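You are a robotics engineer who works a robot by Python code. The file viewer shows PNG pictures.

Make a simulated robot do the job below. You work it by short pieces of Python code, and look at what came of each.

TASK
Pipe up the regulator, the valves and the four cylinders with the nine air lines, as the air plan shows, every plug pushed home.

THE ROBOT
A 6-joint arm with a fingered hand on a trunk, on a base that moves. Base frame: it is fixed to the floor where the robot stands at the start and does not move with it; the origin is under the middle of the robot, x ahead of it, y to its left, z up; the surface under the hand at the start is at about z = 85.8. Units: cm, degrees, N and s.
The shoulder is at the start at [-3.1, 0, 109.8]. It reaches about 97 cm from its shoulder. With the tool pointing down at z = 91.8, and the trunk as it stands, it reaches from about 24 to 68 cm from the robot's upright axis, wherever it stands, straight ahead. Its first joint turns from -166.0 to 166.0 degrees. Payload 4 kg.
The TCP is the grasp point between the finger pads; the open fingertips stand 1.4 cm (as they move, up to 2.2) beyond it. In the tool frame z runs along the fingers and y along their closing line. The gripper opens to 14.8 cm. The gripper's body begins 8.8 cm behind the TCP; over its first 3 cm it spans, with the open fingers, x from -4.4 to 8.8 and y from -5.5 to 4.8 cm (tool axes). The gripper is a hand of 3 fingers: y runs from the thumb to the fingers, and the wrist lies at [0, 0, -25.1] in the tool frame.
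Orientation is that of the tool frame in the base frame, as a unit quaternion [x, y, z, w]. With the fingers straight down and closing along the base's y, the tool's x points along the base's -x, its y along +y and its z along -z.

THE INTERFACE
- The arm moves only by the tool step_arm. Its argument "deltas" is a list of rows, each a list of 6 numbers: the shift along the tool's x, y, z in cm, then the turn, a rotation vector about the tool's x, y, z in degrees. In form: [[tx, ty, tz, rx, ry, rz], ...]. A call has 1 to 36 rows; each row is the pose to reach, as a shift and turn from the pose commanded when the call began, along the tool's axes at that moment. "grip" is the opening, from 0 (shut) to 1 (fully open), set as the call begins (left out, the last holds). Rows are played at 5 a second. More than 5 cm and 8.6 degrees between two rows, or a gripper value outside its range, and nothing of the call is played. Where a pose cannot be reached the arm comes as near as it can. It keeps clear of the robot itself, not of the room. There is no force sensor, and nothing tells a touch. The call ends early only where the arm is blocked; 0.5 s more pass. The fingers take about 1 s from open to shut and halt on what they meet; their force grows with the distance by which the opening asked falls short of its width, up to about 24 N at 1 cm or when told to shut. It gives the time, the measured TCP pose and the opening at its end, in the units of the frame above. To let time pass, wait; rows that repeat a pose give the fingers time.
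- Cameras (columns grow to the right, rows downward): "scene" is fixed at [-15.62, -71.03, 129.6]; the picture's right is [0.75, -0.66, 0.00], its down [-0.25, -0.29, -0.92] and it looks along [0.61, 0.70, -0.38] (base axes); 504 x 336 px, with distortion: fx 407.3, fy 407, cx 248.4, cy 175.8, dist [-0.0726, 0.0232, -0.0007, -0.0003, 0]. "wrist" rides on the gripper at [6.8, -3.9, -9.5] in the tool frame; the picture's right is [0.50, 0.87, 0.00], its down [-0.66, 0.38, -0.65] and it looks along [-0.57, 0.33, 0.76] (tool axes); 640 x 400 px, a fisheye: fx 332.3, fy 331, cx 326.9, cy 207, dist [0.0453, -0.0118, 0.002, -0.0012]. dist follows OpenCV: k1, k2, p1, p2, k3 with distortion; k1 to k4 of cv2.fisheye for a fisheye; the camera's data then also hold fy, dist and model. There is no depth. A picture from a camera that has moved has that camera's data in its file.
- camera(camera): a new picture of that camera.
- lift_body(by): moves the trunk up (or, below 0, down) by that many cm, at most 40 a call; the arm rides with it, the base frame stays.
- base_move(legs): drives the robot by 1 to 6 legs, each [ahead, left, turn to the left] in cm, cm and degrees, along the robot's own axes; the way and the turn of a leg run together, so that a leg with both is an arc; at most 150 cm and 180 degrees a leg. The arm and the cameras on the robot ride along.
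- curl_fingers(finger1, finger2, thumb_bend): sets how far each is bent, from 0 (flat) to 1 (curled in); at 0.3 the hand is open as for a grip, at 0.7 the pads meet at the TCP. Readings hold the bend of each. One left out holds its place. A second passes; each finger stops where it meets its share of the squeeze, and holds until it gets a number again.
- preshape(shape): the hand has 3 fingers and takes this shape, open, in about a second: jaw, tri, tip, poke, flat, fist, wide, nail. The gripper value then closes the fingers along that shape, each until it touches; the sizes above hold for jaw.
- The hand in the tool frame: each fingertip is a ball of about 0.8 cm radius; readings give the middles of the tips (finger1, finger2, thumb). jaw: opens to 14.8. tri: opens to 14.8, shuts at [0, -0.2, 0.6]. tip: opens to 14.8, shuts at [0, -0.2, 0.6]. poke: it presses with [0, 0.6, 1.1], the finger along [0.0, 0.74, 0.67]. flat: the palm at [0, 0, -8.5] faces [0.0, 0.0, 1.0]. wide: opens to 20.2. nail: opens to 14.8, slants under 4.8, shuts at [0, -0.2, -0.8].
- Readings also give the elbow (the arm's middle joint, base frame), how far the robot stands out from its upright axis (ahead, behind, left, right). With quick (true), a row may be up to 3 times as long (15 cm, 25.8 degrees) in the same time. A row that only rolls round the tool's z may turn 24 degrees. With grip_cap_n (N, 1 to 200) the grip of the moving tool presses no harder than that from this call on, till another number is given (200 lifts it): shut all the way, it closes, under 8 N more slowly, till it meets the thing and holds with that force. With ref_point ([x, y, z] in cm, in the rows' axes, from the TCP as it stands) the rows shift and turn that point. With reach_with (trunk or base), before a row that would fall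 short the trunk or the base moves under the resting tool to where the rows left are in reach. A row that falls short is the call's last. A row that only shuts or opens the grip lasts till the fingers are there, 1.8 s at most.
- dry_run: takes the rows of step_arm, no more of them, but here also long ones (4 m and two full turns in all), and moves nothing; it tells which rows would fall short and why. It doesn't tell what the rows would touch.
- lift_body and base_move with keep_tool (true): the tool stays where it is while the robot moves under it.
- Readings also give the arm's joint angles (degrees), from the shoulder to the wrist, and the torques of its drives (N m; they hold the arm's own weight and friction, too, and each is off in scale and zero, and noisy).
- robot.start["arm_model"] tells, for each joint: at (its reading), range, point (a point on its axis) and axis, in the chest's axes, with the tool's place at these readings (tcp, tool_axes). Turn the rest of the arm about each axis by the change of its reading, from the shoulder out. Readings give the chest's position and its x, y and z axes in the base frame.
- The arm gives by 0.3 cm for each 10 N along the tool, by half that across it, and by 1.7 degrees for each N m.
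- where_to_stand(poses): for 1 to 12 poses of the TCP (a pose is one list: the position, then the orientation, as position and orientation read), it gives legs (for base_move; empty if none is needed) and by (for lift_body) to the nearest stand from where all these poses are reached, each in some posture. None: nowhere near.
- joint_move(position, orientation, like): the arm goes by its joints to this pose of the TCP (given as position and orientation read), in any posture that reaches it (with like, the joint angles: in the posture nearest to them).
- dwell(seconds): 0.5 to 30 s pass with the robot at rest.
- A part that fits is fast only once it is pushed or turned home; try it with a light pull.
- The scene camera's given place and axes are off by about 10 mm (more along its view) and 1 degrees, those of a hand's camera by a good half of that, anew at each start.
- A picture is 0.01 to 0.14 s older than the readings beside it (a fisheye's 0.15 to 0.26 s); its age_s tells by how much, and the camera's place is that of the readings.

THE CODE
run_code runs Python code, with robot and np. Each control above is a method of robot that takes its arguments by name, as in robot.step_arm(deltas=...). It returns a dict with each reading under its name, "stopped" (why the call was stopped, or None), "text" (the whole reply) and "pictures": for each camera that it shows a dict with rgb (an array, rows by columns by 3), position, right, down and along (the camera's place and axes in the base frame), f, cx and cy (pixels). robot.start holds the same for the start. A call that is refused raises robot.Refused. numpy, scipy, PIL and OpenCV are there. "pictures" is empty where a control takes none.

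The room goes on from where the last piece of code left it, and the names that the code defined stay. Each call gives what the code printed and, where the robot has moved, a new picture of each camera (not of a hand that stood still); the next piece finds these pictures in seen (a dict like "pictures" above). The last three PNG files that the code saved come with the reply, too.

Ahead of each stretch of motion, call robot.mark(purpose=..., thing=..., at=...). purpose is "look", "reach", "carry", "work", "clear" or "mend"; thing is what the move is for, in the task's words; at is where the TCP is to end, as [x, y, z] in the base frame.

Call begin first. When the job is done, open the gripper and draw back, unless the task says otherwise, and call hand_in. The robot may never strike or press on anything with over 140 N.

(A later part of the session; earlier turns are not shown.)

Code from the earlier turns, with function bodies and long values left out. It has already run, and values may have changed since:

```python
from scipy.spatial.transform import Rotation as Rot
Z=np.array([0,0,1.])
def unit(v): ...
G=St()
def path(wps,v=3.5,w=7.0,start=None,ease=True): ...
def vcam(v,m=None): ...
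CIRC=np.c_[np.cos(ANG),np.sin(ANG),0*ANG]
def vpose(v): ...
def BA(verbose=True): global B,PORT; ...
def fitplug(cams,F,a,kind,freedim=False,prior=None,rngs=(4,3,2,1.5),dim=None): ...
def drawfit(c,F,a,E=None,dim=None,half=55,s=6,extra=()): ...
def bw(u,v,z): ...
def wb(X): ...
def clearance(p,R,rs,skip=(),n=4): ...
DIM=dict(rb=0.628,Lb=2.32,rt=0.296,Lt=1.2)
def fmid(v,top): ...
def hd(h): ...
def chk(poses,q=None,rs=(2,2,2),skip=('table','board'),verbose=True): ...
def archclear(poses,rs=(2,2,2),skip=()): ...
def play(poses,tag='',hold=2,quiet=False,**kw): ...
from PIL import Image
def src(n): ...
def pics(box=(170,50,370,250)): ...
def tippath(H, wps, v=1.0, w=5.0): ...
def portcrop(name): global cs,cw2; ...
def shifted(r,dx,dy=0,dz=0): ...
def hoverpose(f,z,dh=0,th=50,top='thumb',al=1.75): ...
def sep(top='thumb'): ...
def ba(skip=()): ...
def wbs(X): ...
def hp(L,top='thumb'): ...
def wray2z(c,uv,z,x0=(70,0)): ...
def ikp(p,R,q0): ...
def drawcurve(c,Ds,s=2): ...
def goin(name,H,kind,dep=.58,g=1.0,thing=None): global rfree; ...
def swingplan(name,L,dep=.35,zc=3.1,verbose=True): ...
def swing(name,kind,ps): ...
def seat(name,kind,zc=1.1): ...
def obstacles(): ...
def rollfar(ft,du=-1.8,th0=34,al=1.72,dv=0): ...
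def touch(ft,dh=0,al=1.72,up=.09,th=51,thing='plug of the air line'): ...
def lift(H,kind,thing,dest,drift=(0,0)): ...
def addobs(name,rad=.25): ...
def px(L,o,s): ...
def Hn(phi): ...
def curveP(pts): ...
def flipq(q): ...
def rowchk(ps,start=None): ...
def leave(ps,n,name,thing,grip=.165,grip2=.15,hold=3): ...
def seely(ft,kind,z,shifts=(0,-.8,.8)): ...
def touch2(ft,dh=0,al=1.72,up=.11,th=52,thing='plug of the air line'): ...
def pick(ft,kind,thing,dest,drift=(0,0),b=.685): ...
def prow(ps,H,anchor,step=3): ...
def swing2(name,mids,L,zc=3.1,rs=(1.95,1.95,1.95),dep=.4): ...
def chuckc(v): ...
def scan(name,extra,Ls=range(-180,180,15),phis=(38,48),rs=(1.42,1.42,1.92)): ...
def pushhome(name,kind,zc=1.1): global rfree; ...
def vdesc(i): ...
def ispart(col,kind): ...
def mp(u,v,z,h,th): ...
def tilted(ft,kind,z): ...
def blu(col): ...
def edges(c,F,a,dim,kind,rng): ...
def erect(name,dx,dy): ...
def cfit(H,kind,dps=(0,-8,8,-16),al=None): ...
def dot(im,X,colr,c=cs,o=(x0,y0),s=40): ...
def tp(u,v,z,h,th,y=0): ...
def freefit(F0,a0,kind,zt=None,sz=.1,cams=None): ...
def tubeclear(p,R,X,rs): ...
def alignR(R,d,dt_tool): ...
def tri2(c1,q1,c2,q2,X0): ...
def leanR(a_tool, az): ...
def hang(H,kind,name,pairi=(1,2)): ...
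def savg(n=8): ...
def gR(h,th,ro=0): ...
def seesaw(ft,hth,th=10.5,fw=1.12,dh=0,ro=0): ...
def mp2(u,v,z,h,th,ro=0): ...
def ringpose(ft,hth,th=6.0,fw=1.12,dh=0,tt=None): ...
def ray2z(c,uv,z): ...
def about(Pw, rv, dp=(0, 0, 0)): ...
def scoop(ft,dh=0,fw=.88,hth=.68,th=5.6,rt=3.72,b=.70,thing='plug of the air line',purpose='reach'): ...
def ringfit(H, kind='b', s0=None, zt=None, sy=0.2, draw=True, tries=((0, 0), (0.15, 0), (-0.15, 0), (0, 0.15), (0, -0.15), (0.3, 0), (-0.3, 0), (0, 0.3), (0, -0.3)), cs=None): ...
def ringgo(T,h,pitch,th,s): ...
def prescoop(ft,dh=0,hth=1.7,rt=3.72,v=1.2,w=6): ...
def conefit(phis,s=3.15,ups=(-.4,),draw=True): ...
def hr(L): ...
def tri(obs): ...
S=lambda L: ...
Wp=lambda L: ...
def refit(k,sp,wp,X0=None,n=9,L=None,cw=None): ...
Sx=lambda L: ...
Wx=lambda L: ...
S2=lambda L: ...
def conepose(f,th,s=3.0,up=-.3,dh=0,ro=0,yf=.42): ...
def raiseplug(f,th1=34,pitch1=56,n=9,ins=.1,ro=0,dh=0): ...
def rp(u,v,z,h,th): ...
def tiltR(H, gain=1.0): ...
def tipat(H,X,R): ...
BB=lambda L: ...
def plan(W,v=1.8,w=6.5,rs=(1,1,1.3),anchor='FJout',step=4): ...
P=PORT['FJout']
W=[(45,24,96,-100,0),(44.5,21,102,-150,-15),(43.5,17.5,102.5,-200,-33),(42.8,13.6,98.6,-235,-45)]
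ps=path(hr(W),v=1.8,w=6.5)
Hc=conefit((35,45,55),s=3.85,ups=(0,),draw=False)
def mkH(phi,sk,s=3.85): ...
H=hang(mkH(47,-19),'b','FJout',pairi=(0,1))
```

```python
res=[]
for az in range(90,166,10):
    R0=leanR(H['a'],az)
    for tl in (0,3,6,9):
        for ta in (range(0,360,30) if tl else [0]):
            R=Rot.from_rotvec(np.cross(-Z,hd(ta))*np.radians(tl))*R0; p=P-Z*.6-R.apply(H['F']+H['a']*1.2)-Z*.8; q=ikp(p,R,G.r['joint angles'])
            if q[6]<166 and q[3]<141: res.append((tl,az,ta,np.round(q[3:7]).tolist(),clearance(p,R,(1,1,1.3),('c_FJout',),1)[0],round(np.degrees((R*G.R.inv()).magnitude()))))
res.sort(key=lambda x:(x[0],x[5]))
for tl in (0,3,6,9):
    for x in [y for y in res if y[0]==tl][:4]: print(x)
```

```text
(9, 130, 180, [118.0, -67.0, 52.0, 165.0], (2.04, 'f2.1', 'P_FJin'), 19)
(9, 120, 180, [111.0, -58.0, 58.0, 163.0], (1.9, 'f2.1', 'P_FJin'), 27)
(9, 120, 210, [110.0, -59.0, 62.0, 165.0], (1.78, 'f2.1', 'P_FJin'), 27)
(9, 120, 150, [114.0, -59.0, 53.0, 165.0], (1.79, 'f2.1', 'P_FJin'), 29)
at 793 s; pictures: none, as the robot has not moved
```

```python
import time
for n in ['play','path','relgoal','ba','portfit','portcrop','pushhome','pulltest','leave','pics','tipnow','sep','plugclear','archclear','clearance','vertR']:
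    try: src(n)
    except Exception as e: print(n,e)
pics()
```

```text
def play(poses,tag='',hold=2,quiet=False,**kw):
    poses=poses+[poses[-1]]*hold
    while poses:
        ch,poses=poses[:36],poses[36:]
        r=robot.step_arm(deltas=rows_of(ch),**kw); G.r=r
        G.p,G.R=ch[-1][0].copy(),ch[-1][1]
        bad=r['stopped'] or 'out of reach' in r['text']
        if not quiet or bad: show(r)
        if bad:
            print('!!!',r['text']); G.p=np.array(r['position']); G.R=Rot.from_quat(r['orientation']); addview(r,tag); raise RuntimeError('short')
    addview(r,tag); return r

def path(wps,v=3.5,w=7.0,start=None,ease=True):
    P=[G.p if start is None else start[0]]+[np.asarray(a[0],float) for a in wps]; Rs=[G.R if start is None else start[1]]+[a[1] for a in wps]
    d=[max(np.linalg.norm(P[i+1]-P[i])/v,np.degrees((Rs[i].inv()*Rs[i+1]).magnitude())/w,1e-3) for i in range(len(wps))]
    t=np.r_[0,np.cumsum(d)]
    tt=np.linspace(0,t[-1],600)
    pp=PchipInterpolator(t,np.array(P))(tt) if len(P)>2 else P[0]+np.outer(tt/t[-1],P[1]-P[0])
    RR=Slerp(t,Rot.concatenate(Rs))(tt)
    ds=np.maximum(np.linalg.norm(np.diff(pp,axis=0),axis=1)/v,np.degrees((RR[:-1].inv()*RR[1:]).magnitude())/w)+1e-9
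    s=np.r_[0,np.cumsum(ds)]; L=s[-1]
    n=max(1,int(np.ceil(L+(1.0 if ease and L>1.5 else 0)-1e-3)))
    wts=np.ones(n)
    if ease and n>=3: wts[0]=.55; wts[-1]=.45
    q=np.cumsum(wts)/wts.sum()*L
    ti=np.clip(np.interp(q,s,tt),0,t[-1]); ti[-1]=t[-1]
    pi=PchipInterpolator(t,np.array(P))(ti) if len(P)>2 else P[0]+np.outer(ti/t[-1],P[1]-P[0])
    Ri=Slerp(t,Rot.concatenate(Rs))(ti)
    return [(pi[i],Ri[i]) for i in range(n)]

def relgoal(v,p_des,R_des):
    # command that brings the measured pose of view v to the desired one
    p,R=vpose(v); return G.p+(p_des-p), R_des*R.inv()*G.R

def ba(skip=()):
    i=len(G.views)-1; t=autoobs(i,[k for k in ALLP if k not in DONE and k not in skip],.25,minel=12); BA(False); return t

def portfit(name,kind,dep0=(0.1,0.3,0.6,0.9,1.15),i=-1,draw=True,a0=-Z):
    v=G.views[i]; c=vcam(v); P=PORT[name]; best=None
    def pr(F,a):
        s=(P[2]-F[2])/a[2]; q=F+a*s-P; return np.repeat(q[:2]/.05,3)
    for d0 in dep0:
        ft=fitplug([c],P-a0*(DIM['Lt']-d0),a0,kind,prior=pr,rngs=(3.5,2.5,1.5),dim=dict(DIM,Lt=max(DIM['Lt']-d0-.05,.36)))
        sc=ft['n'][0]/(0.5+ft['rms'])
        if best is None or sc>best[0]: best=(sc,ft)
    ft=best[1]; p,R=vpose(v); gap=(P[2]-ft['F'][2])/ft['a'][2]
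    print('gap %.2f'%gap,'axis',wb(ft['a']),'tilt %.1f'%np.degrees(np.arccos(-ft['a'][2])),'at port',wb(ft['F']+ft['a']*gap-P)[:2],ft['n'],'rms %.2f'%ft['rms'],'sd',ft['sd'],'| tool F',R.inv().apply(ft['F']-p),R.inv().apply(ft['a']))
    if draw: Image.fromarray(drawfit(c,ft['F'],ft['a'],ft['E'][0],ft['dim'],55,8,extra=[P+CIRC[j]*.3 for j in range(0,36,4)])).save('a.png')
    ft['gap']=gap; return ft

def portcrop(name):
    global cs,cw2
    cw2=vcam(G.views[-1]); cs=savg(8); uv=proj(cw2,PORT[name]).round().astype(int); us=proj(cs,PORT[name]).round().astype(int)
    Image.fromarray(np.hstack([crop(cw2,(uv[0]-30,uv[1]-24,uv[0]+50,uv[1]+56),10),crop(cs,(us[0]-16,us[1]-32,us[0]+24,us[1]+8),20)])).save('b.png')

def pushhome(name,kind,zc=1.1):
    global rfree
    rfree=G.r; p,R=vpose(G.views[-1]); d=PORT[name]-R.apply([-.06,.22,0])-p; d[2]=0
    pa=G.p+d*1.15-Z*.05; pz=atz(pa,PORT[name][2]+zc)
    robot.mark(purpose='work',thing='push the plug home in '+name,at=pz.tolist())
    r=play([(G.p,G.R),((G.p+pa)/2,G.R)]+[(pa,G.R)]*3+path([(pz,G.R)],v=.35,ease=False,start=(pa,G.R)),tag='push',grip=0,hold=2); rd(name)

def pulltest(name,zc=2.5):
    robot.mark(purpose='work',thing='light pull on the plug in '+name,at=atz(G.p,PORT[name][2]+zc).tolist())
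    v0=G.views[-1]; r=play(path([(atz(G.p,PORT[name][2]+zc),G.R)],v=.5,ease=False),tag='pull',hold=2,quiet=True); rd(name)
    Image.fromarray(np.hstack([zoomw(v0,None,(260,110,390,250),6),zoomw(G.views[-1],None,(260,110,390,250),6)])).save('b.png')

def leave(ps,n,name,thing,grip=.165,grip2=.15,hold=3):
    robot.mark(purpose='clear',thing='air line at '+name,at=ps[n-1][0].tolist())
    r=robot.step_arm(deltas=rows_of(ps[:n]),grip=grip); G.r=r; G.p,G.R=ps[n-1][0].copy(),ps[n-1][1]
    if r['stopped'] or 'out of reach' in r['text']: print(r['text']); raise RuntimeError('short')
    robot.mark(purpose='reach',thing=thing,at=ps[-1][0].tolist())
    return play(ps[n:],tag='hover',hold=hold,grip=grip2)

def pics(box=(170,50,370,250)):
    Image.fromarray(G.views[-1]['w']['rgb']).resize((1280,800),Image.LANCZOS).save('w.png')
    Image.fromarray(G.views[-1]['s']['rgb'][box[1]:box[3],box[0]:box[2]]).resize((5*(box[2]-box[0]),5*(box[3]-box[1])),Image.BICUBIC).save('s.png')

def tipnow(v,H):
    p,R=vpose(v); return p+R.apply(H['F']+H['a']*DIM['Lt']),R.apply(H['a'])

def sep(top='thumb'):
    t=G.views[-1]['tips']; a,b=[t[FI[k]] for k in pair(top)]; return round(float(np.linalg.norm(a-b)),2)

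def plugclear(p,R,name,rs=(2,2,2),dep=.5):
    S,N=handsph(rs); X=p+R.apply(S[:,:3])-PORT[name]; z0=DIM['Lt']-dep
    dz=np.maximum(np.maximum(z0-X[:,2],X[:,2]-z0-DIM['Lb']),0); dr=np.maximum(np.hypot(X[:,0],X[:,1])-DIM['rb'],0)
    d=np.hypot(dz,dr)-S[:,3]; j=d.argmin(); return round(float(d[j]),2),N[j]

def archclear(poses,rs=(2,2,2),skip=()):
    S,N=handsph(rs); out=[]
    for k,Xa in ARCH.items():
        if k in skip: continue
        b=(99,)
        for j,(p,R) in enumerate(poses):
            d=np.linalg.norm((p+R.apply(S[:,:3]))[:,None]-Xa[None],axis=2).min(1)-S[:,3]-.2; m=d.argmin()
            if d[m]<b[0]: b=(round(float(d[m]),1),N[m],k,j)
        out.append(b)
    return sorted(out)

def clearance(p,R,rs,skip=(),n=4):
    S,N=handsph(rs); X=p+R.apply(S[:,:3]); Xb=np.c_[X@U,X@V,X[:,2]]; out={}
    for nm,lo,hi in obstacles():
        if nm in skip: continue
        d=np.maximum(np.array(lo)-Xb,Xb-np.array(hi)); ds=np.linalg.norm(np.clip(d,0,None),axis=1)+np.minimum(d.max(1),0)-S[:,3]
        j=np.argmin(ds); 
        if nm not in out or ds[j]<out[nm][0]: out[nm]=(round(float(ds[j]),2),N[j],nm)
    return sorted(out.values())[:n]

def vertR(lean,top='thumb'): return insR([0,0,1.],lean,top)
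at 793 s; pictures: w.png, s.png
```

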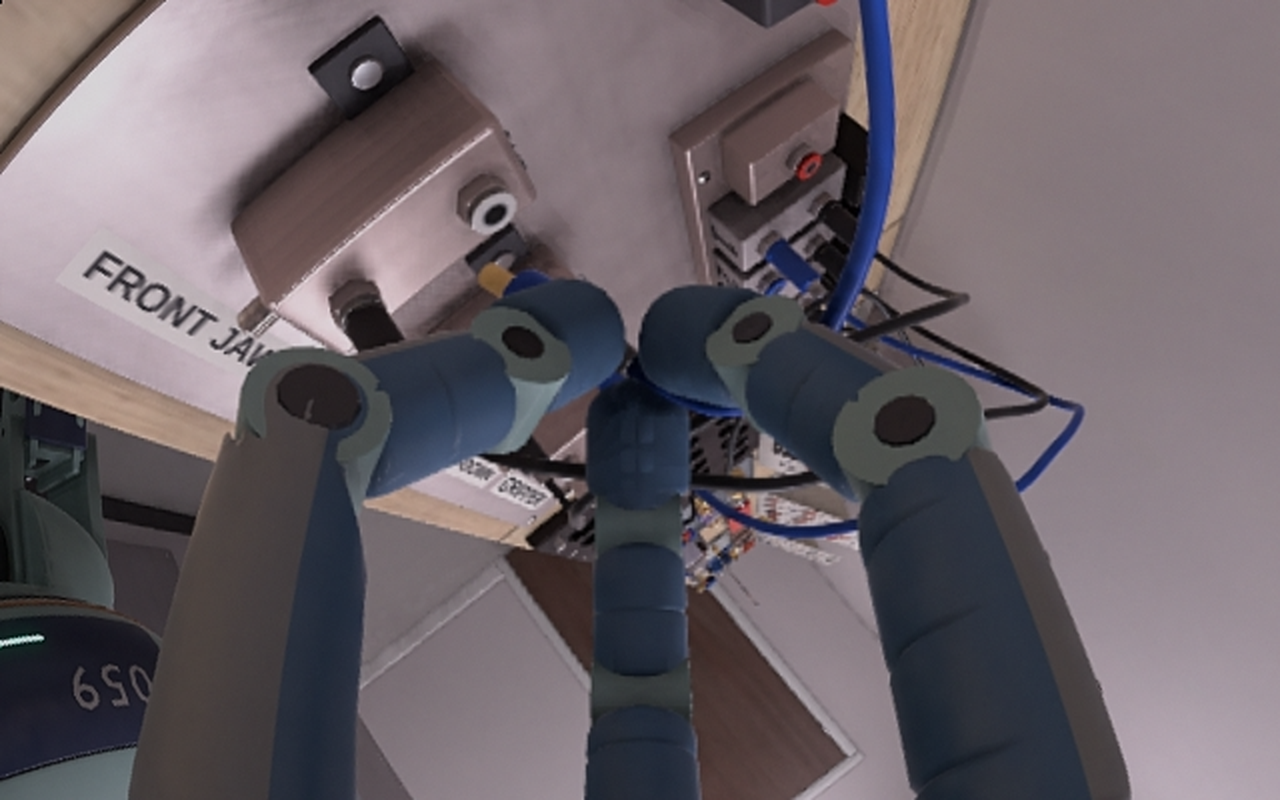

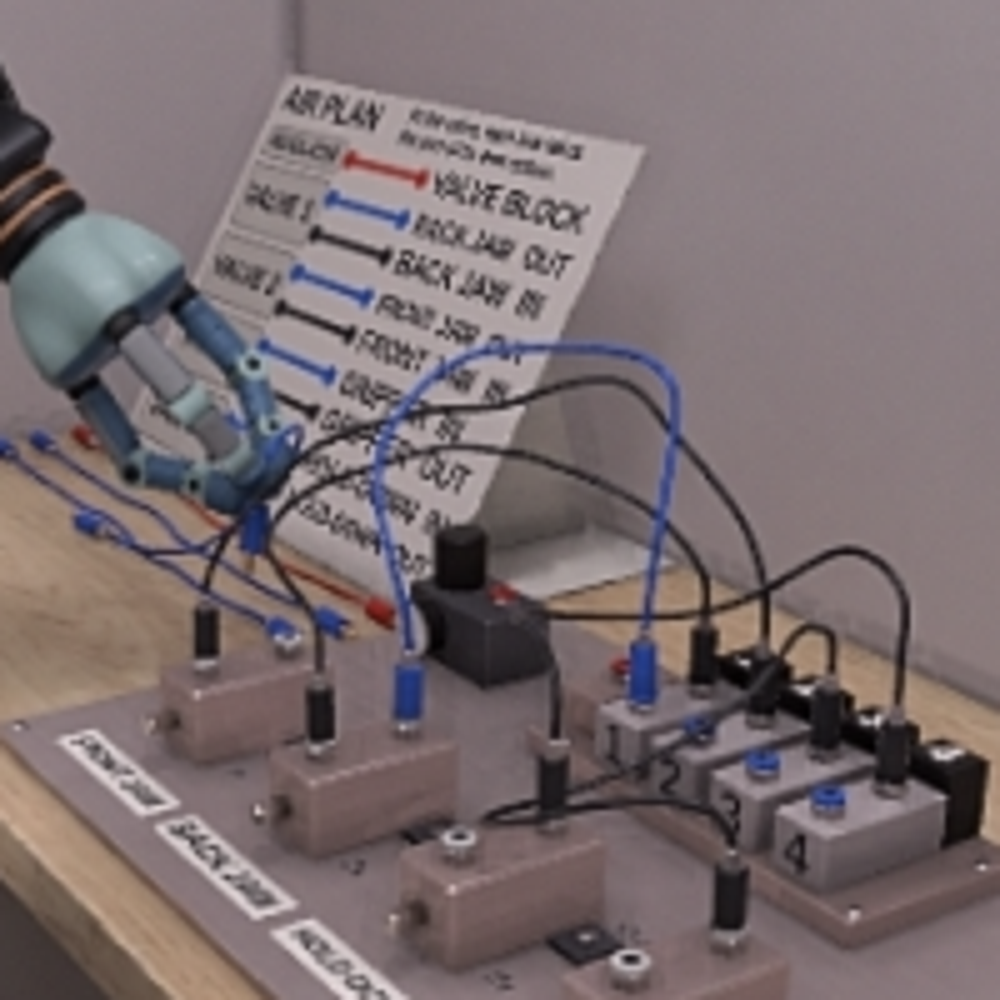

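```python
P=PORT['FJout']
R=Rot.from_rotvec(np.cross(-Z,hd(180))*np.radians(9))*leanR(H['a'],130)
print(wb(R.apply(H['a'])))
g=tipat(H,P+Z*1.2,R); ps=path([g],v=1.2,w=4); chk(ps); print(archclear(ps)[:3])
robot.mark(purpose='carry',thing='blue air line to FRONT JAW OUT',at=g[0].tolist())
play(ps,tag='over',hold=3); print(sep()); ba(); H=hang(H,'b','FJout',pairi=(0,1)); pics()
```

```text
[-0.16  0.   -0.99]
rows 6 end q [-28.  32.   0. 119. -65.  53. 161.] min margin [133.  86.  99.  26.  97.  62.  11.] min q6 53 max step 3 err 0.01 clear ((3.89, 'th.2', 'c_FJout'), 5)
[(-1.0, 'f2.2', 'K2', 2), (-0.5, 'f2.2', 'K1', 5), (5.8, 'f2.1', 'B1', 5)]
t 794.6 pos [44.45, 4.2, 97.23] err [-0.02  0.22 -0.01] rot err [ 0.05 -0.01 -0.08] gap 0.29 stopped None
  tips [[0.64, 0.32, 0.73], [-1.05, 0.4, 0.65], [0.0, -1.35, 0.56]] bend [0.7, 0.68, 0.67] 
  q [-27.9, 32.1, 0.0, 118.7, -64.5, 53.0, 160.9] tau [-0.49, -17.69, -0.17, -3.63, -0.4, 0.6, -0.01]
1.69
tip-port [-0.06 -0.09  0.94] axis [-0.16  0.   -0.99] [20, 31] 0.30 along 3.96 tool [-0.3  -0.7   0.64]
at 795 s; pictures: scene, wrist, a.png, w.png, s.png
```

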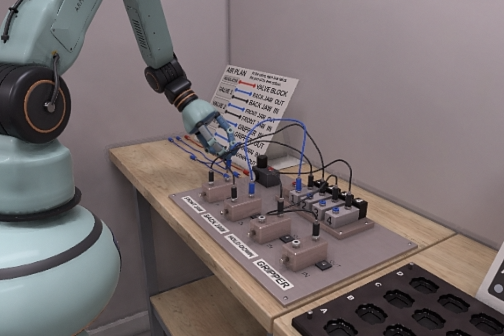

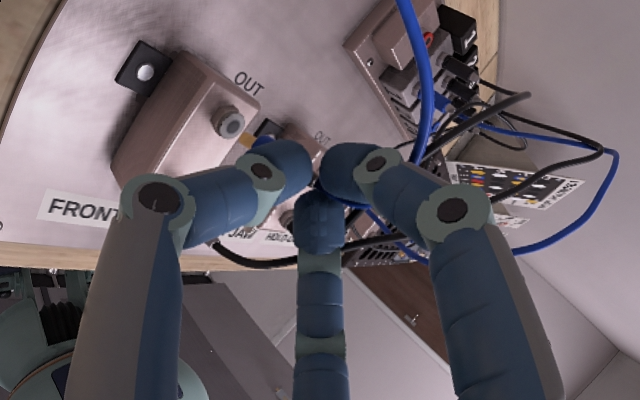

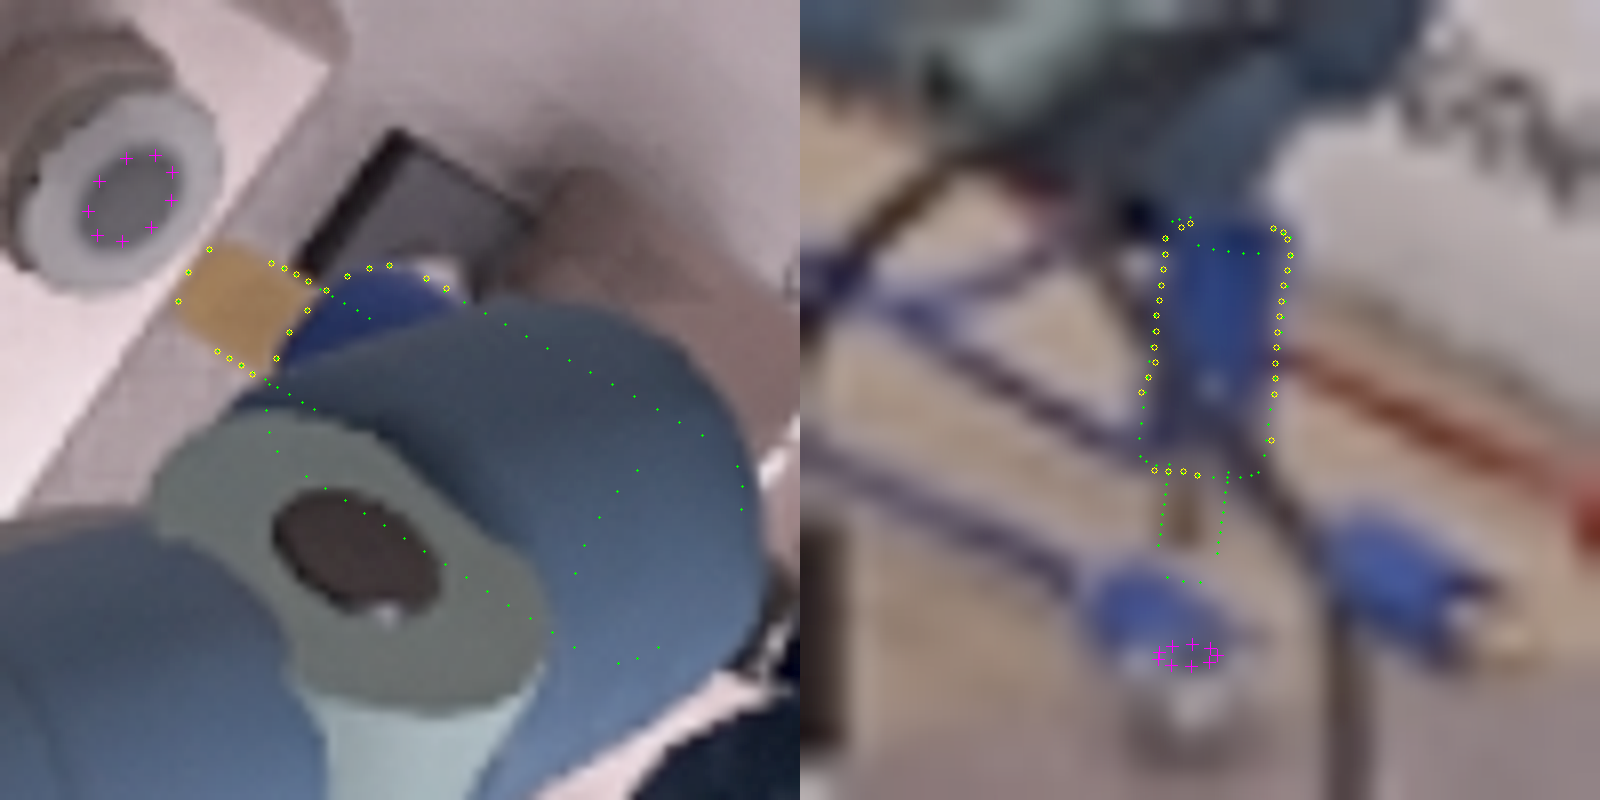

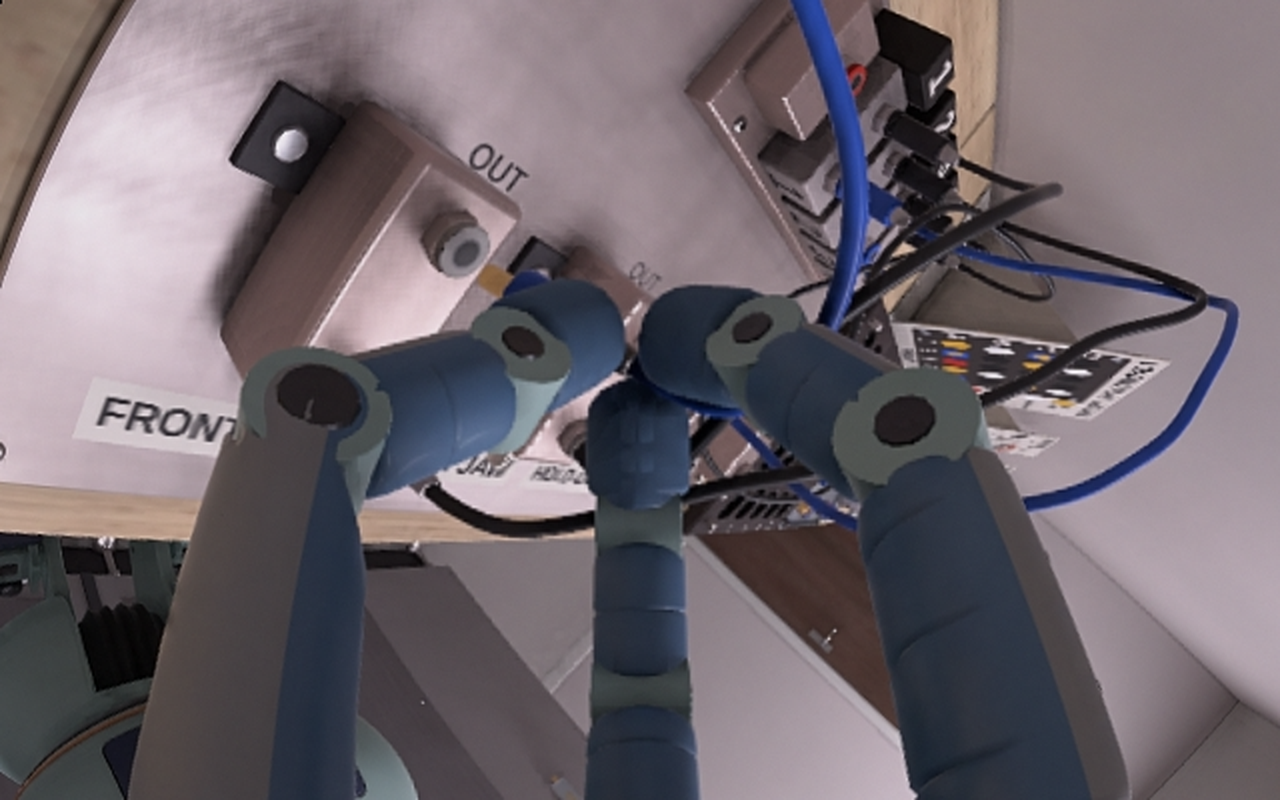

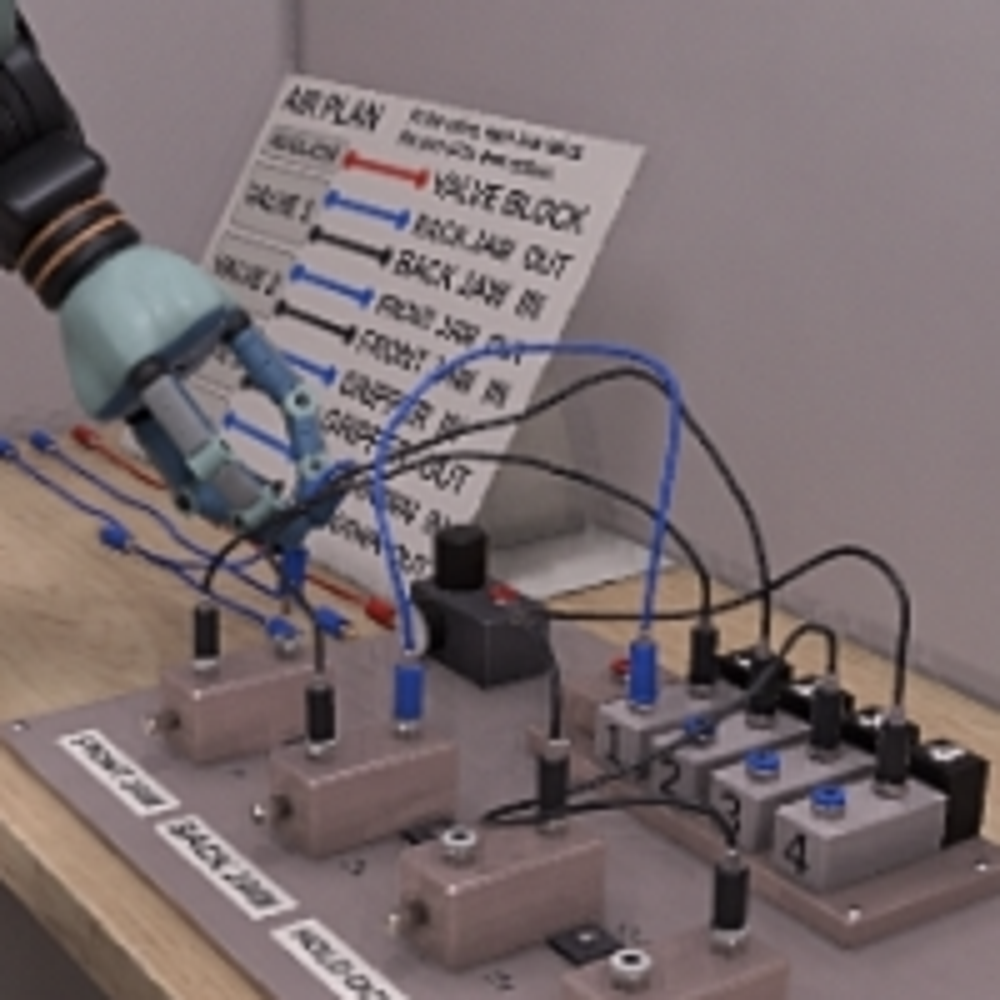

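```python
for t in (7,6,5):
    R=Rot.from_rotvec(np.cross(-Z,hd(180))*np.radians(t))*leanR(H['a'],130)
    g=tipat(H,P+Z*.3,R); ps=path([g],v=.5,w=2); chk(ps)
R=Rot.from_rotvec(np.cross(-Z,hd(180))*np.radians(6))*leanR(H['a'],130)
g=tipat(H,P+Z*.3,R); ps=path([g],v=.4,w=2)
play(ps,tag='over',hold=3); print(sep()); ba(); H=hang(H,'b','FJout',pairi=(0,1))
```

```text
rows 2 end q [-28.  33.   0. 120. -68.  53. 166.] min margin [136.  85.  99.  27.  96.  62.   6.] min q6 53 max step 3 err 0.01 clear ((3.3, 'f2.2', 'P_FJin'), 1)
rows 3 end q [-29.  33.   0. 121. -69.  53. 168.] min margin [135.  85.  99.  26.  95.  62.   4.] min q6 53 max step 4 err 0.01 clear ((3.21, 'f2.2', 'P_FJin'), 2)
rows 4 end q [-29.  33.   0. 121. -70.  53. 170.] min margin [135.  85.  99.  26.  94.  62.   2.] min q6 53 max step 3 err 0.02 clear ((3.12, 'f2.2', 'P_FJin'), 3)
t 795.9 pos [44.28, 4.34, 96.66] err [0.06 0.22 0.03] rot err [0.01 0.1  0.06] gap 0.29 stopped None
  tips [[0.64, 0.32, 0.73], [-1.05, 0.4, 0.65], [0.0, -1.35, 0.56]] bend [0.7, 0.68, 0.67] 
  q [-29.0, 32.9, 0.0, 120.5, -68.7, 53.2, 168.0] tau [-0.29, -17.31, -0.38, -3.66, -0.27, 0.52, 0.06]
1.69
tip-port [0.05 0.1  0.57] axis [-0.11  0.   -0.99] [19, 36] 0.34 along 3.79 tool [-0.31 -0.7   0.64]
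at 796 s; pictures: scene, wrist, a.png
```

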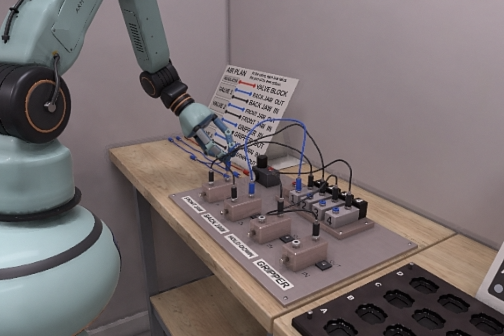

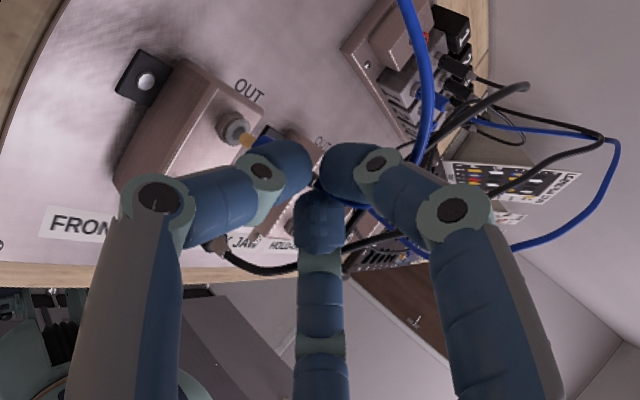

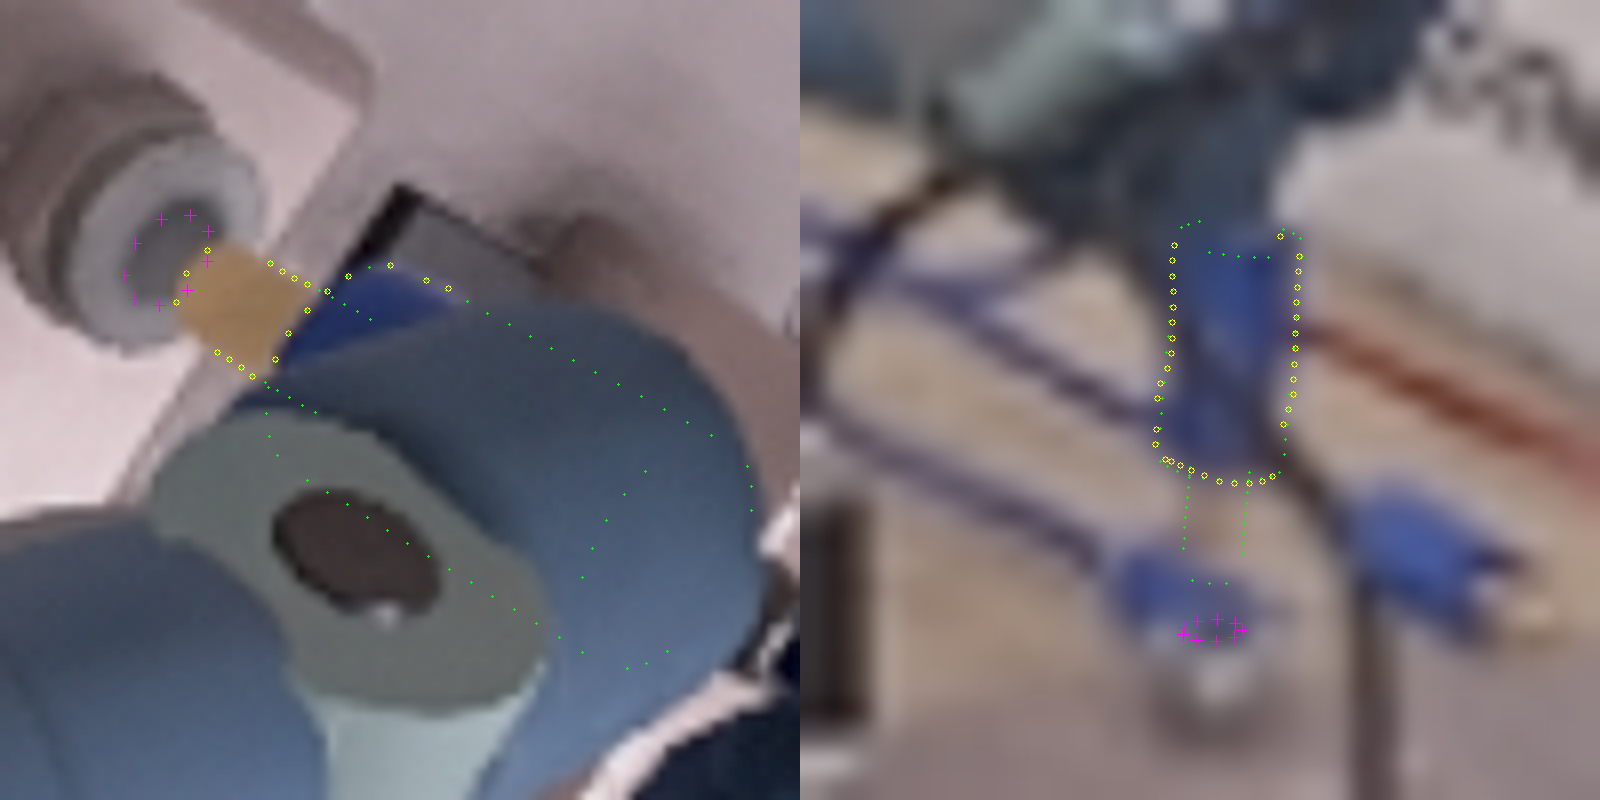

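```python
f=goin('FJout',H,'b',dep=.55,g=.6)
vw=G.views[-1]; p,R=vpose(vw); PM=p+R.apply(np.array(vw['tips'])[[0,1]].mean(0)); print('f-line',wb(PM-P))
```

```text
t 798.0 pos [44.13, 4.25, 95.61] err [-0.05  0.18  0.1 ] rot err [0.01 0.1  0.06] gap 0.4 stopped None
  tips [[0.79, 0.29, 0.65], [-0.78, 0.49, 0.58], [0.02, -1.39, 0.66]] bend [0.69, 0.69, 0.67] 
  q [-28.9, 34.4, 0.0, 120.4, -69.9, 52.7, 169.7] tau [-0.45, -16.87, 0.04, -3.29, -0.03, 0.14, 0.08]
[ 0.84 -0.58  1.58] 1.58
gap 1.18 axis [-0.15 -0.13 -0.98] tilt 11.8 at port [ 0.02 -0.  ] [11] rms 0.25 sd [0.02 0.04 0.04 0.02 0.01] | tool F [-0.98 -2.14  2.76] [-0.4  -0.61  0.69]
f-line [0.56 0.02 4.59]
at 798 s; pictures: scene, wrist, a.png, b.png
```

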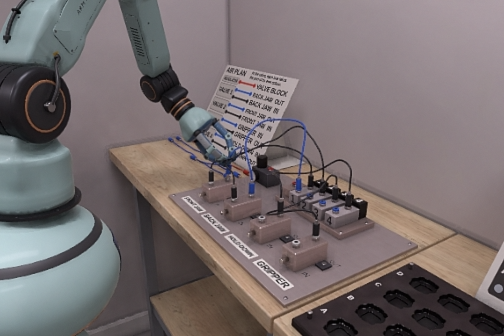

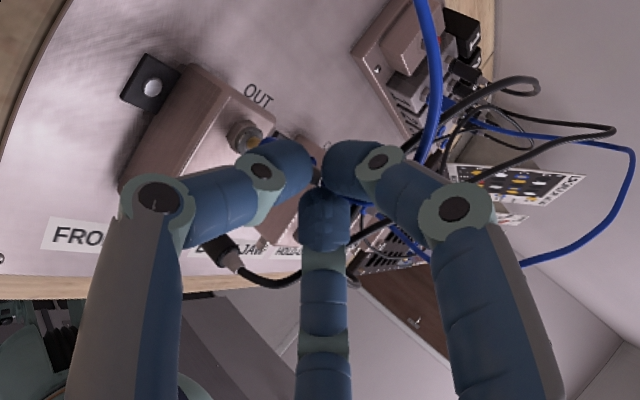

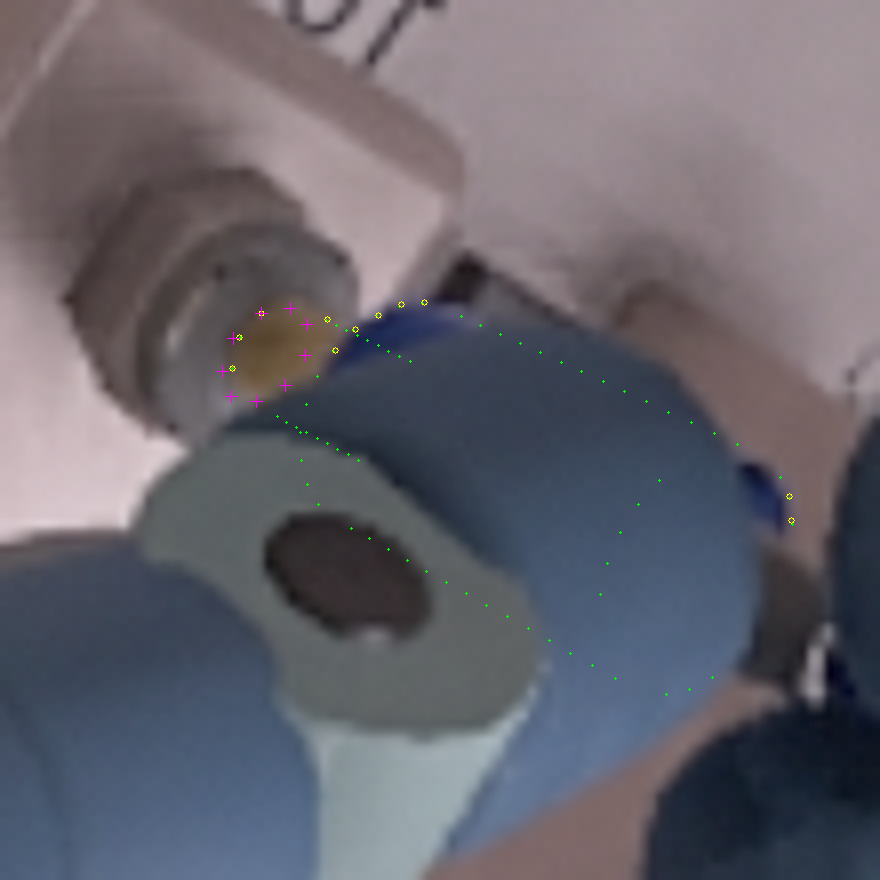

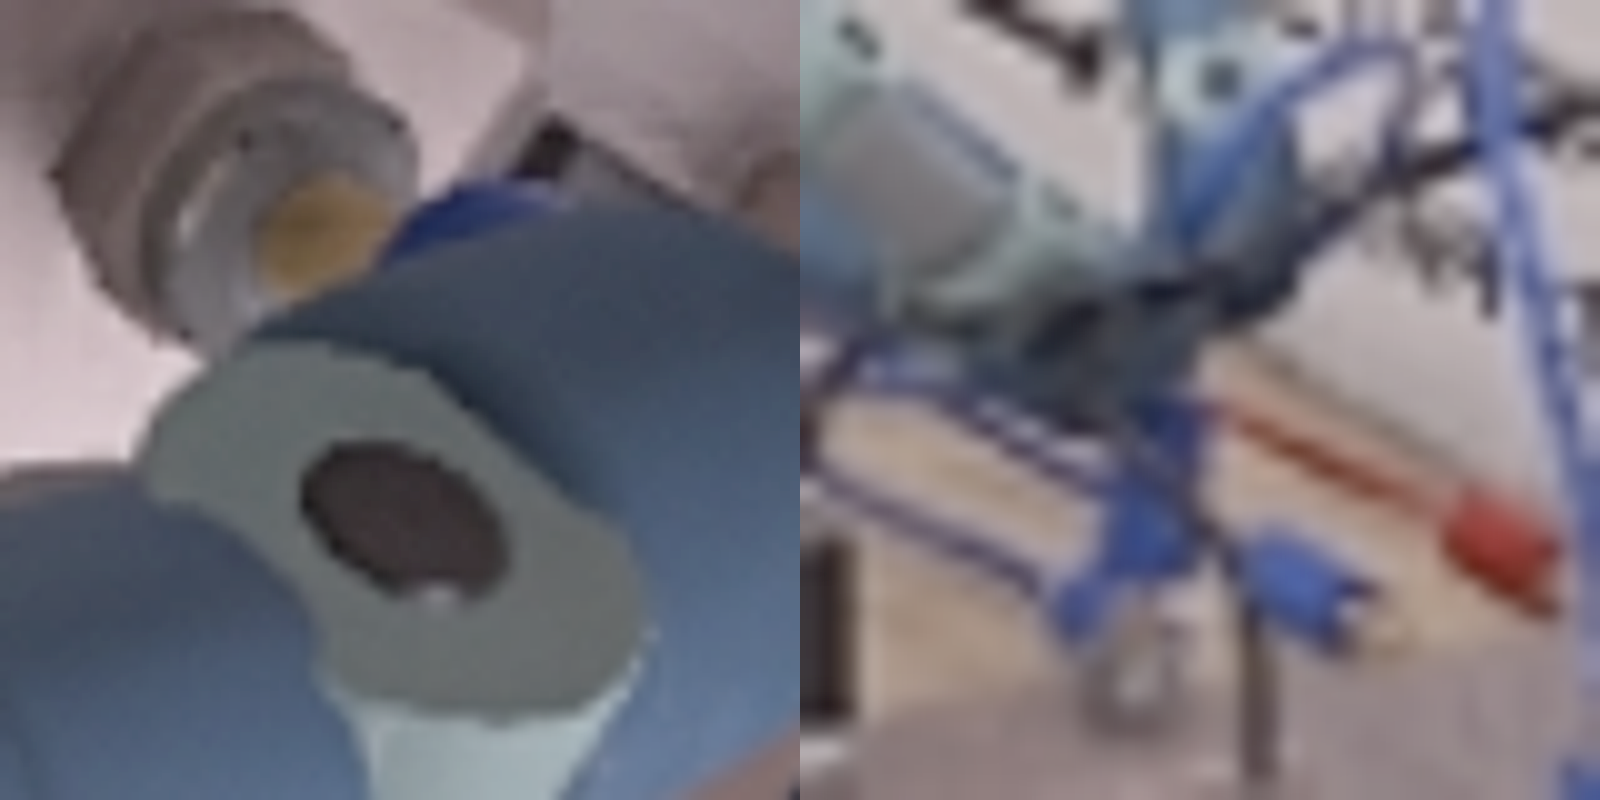

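```python
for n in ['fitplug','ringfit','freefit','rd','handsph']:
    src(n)
pics((200,130,280,210))
```

```text
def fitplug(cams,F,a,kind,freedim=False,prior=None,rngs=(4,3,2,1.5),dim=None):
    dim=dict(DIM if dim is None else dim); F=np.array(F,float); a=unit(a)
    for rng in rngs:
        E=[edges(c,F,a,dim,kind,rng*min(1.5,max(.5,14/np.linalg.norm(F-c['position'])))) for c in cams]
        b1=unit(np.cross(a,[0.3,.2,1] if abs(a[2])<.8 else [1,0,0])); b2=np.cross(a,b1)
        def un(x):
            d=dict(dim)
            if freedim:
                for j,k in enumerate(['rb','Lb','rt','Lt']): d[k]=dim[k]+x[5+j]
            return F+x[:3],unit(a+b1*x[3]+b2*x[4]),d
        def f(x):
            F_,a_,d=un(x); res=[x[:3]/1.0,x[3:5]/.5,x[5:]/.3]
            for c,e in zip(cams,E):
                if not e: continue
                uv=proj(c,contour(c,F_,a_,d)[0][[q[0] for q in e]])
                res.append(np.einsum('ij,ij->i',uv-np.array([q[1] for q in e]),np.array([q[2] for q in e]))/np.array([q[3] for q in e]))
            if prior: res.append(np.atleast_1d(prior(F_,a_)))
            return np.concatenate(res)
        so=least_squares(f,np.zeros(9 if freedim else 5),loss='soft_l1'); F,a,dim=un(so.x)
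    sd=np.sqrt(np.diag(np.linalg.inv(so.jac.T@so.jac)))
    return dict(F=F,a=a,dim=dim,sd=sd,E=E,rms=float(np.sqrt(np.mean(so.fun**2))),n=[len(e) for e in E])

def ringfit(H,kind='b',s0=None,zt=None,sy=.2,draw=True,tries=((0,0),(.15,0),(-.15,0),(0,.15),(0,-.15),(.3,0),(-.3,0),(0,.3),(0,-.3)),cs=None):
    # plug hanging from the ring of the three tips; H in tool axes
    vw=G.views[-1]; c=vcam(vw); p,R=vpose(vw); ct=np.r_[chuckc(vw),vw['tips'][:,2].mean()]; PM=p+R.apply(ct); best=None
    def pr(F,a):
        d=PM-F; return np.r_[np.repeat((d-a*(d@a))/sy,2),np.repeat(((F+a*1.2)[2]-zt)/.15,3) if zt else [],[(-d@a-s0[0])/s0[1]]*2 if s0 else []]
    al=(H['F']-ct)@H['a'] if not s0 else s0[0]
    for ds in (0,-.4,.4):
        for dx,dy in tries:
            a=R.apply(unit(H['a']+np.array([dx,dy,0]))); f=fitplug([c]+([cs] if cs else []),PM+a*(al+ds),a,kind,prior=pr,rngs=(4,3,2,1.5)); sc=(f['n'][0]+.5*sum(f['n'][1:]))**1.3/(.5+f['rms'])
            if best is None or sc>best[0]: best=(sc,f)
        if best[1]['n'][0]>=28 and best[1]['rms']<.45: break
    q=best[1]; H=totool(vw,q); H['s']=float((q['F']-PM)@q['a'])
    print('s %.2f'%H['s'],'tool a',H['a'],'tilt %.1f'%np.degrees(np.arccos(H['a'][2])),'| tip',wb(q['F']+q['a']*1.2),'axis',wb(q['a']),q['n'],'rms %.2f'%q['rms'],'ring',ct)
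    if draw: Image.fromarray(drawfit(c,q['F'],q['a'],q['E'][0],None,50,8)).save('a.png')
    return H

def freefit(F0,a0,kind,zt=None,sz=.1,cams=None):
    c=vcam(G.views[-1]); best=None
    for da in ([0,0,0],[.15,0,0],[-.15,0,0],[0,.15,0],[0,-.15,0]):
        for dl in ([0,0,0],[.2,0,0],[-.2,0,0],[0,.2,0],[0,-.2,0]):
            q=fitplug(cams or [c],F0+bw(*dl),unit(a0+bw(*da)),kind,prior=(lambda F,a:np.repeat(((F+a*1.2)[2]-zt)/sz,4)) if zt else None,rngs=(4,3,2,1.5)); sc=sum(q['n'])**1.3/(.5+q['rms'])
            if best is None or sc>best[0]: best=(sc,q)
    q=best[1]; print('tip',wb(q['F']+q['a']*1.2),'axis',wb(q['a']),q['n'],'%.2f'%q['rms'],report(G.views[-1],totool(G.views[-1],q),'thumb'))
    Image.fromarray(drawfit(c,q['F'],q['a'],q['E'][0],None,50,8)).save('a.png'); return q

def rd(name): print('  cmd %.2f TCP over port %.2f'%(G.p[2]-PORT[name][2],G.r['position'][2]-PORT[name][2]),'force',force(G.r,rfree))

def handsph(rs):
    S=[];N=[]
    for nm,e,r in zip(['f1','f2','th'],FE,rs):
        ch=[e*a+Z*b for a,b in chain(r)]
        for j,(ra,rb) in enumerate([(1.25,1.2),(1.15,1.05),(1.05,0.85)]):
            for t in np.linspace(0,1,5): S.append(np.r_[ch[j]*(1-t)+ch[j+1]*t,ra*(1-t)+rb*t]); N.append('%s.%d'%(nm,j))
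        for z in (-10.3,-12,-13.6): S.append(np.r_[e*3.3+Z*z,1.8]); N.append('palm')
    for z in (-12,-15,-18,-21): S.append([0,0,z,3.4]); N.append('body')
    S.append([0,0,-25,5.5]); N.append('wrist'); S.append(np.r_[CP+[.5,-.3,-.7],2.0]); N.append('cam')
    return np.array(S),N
at 798 s; pictures: w.png, s.png
```

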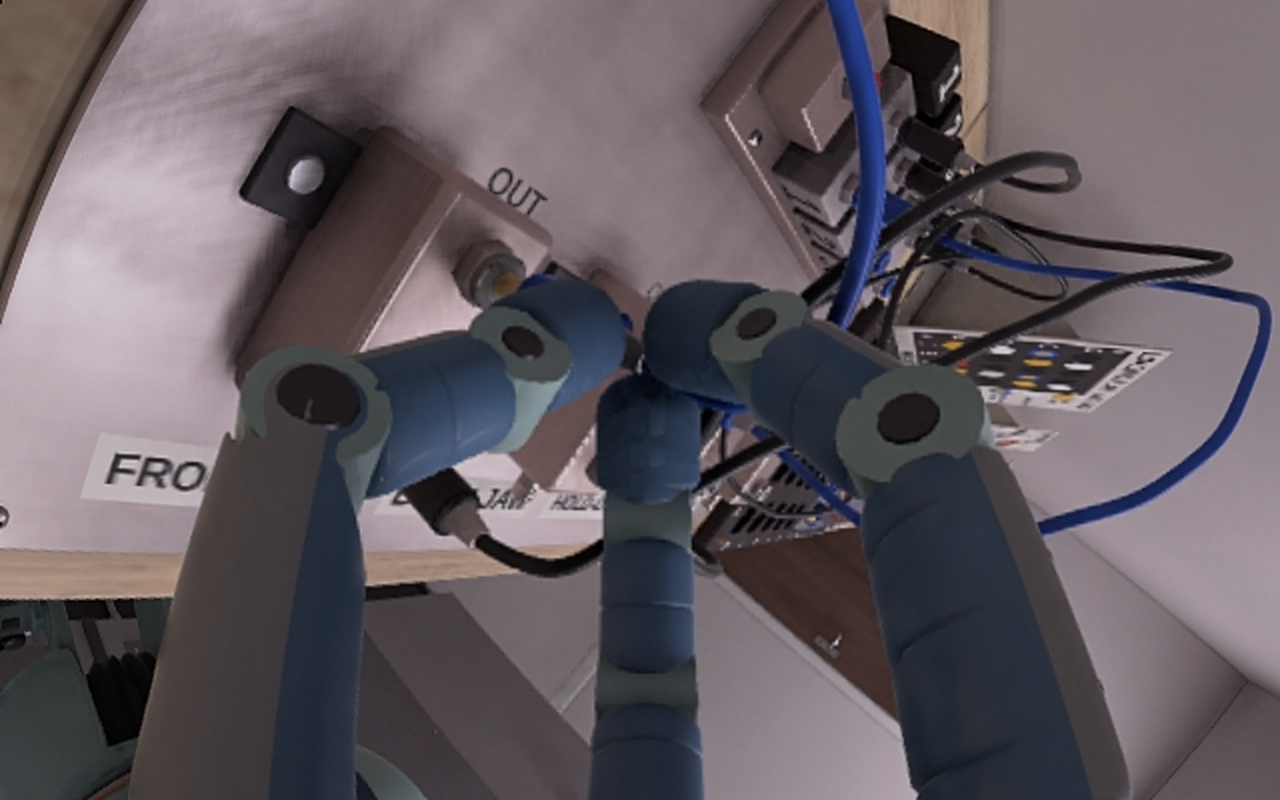

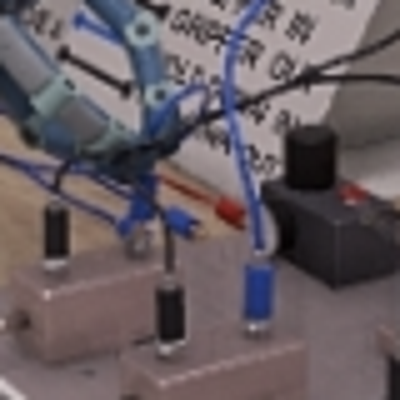

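```python
def tipsw(i=-1):
    vw=G.views[i]; p,R=vpose(vw); return p+R.apply(np.array(vw['tips']))
for i in (-2,-1): print(np.array([wb(t-P) for t in tipsw(i)]))
ba(['FJout']); print(np.array([wb(t-P) for t in tipsw(-1)]))
vw=G.views[-1]; c=vcam(vw); cs=savg(24); res=[]
for d0 in (0,.2,.4):
  for du,dv in [(0,0),(-.1,0),(-.2,0),(-.1,-.1),(-.2,-.1),(-.1,.1),(-.2,.1)]:
    a0=unit(bw(du,dv,-1))
    def pr(F,a):
        s=(P[2]-F[2])/a[2]; q=F+a*s-P; return np.repeat(q[:2]/.1,3)
    f=fitplug([c,cs],P-a0*(1.2-d0),a0,'b',prior=pr,rngs=(3.5,2.5,1.5),dim=dict(DIM,Lt=max(1.2-d0-.05,.36)))
    res.append(((f['n'][0]+.5*f['n'][1])**1.3/(.5+f['rms']),f))
res.sort(key=lambda x:-x[0])
for sc,f in res[:8]: print('%.0f'%sc,'F',wb(f['F']-P),'a',wb(f['a']),f['n'],'%.2f'%f['rms'])
q=res[0][1]; ex=[P+CIRC[j]*.3 for j in range(0,36,4)]
Image.fromarray(np.hstack([drawfit(c,q['F'],q['a'],q['E'][0],None,50,8,extra=ex),drawfit(cs,q['F'],q['a'],q['E'][1],None,16,25,extra=ex)])).save('a.png')
```

```text
[[ 1.25  0.32  5.66]
 [-0.28 -0.36  5.42]
 [ 0.36  1.34  4.49]]
[[ 1.26  0.38  4.66]
 [-0.14 -0.35  4.52]
 [ 0.33  1.25  3.33]]
[[ 1.26  0.38  4.66]
 [-0.14 -0.35  4.52]
 [ 0.33  1.25  3.33]]
72 F [ 0.17 -0.    0.95] a [-0.14 -0.02 -0.99] [13, 28] 0.50
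72 F [ 0.18 -0.    0.95] a [-0.15 -0.02 -0.99] [13, 28] 0.51
72 F [ 0.18 -0.    0.95] a [-0.15 -0.02 -0.99] [13, 28] 0.51
70 F [ 0.17 -0.    0.95] a [-0.14 -0.02 -0.99] [13, 28] 0.53
69 F [ 0.18 -0.    0.95] a [-0.14 -0.02 -0.99] [12, 28] 0.50
69 F [ 0.18 -0.01  0.95] a [-0.14 -0.02 -0.99] [12, 28] 0.50
65 F [0.16 0.01 0.96] a [-0.13 -0.02 -0.99] [10, 29] 0.49
61 F [0.14 0.04 0.9 ] a [-0.14  0.11 -0.98] [12, 30] 0.69
at 798 s; pictures: a.png
```

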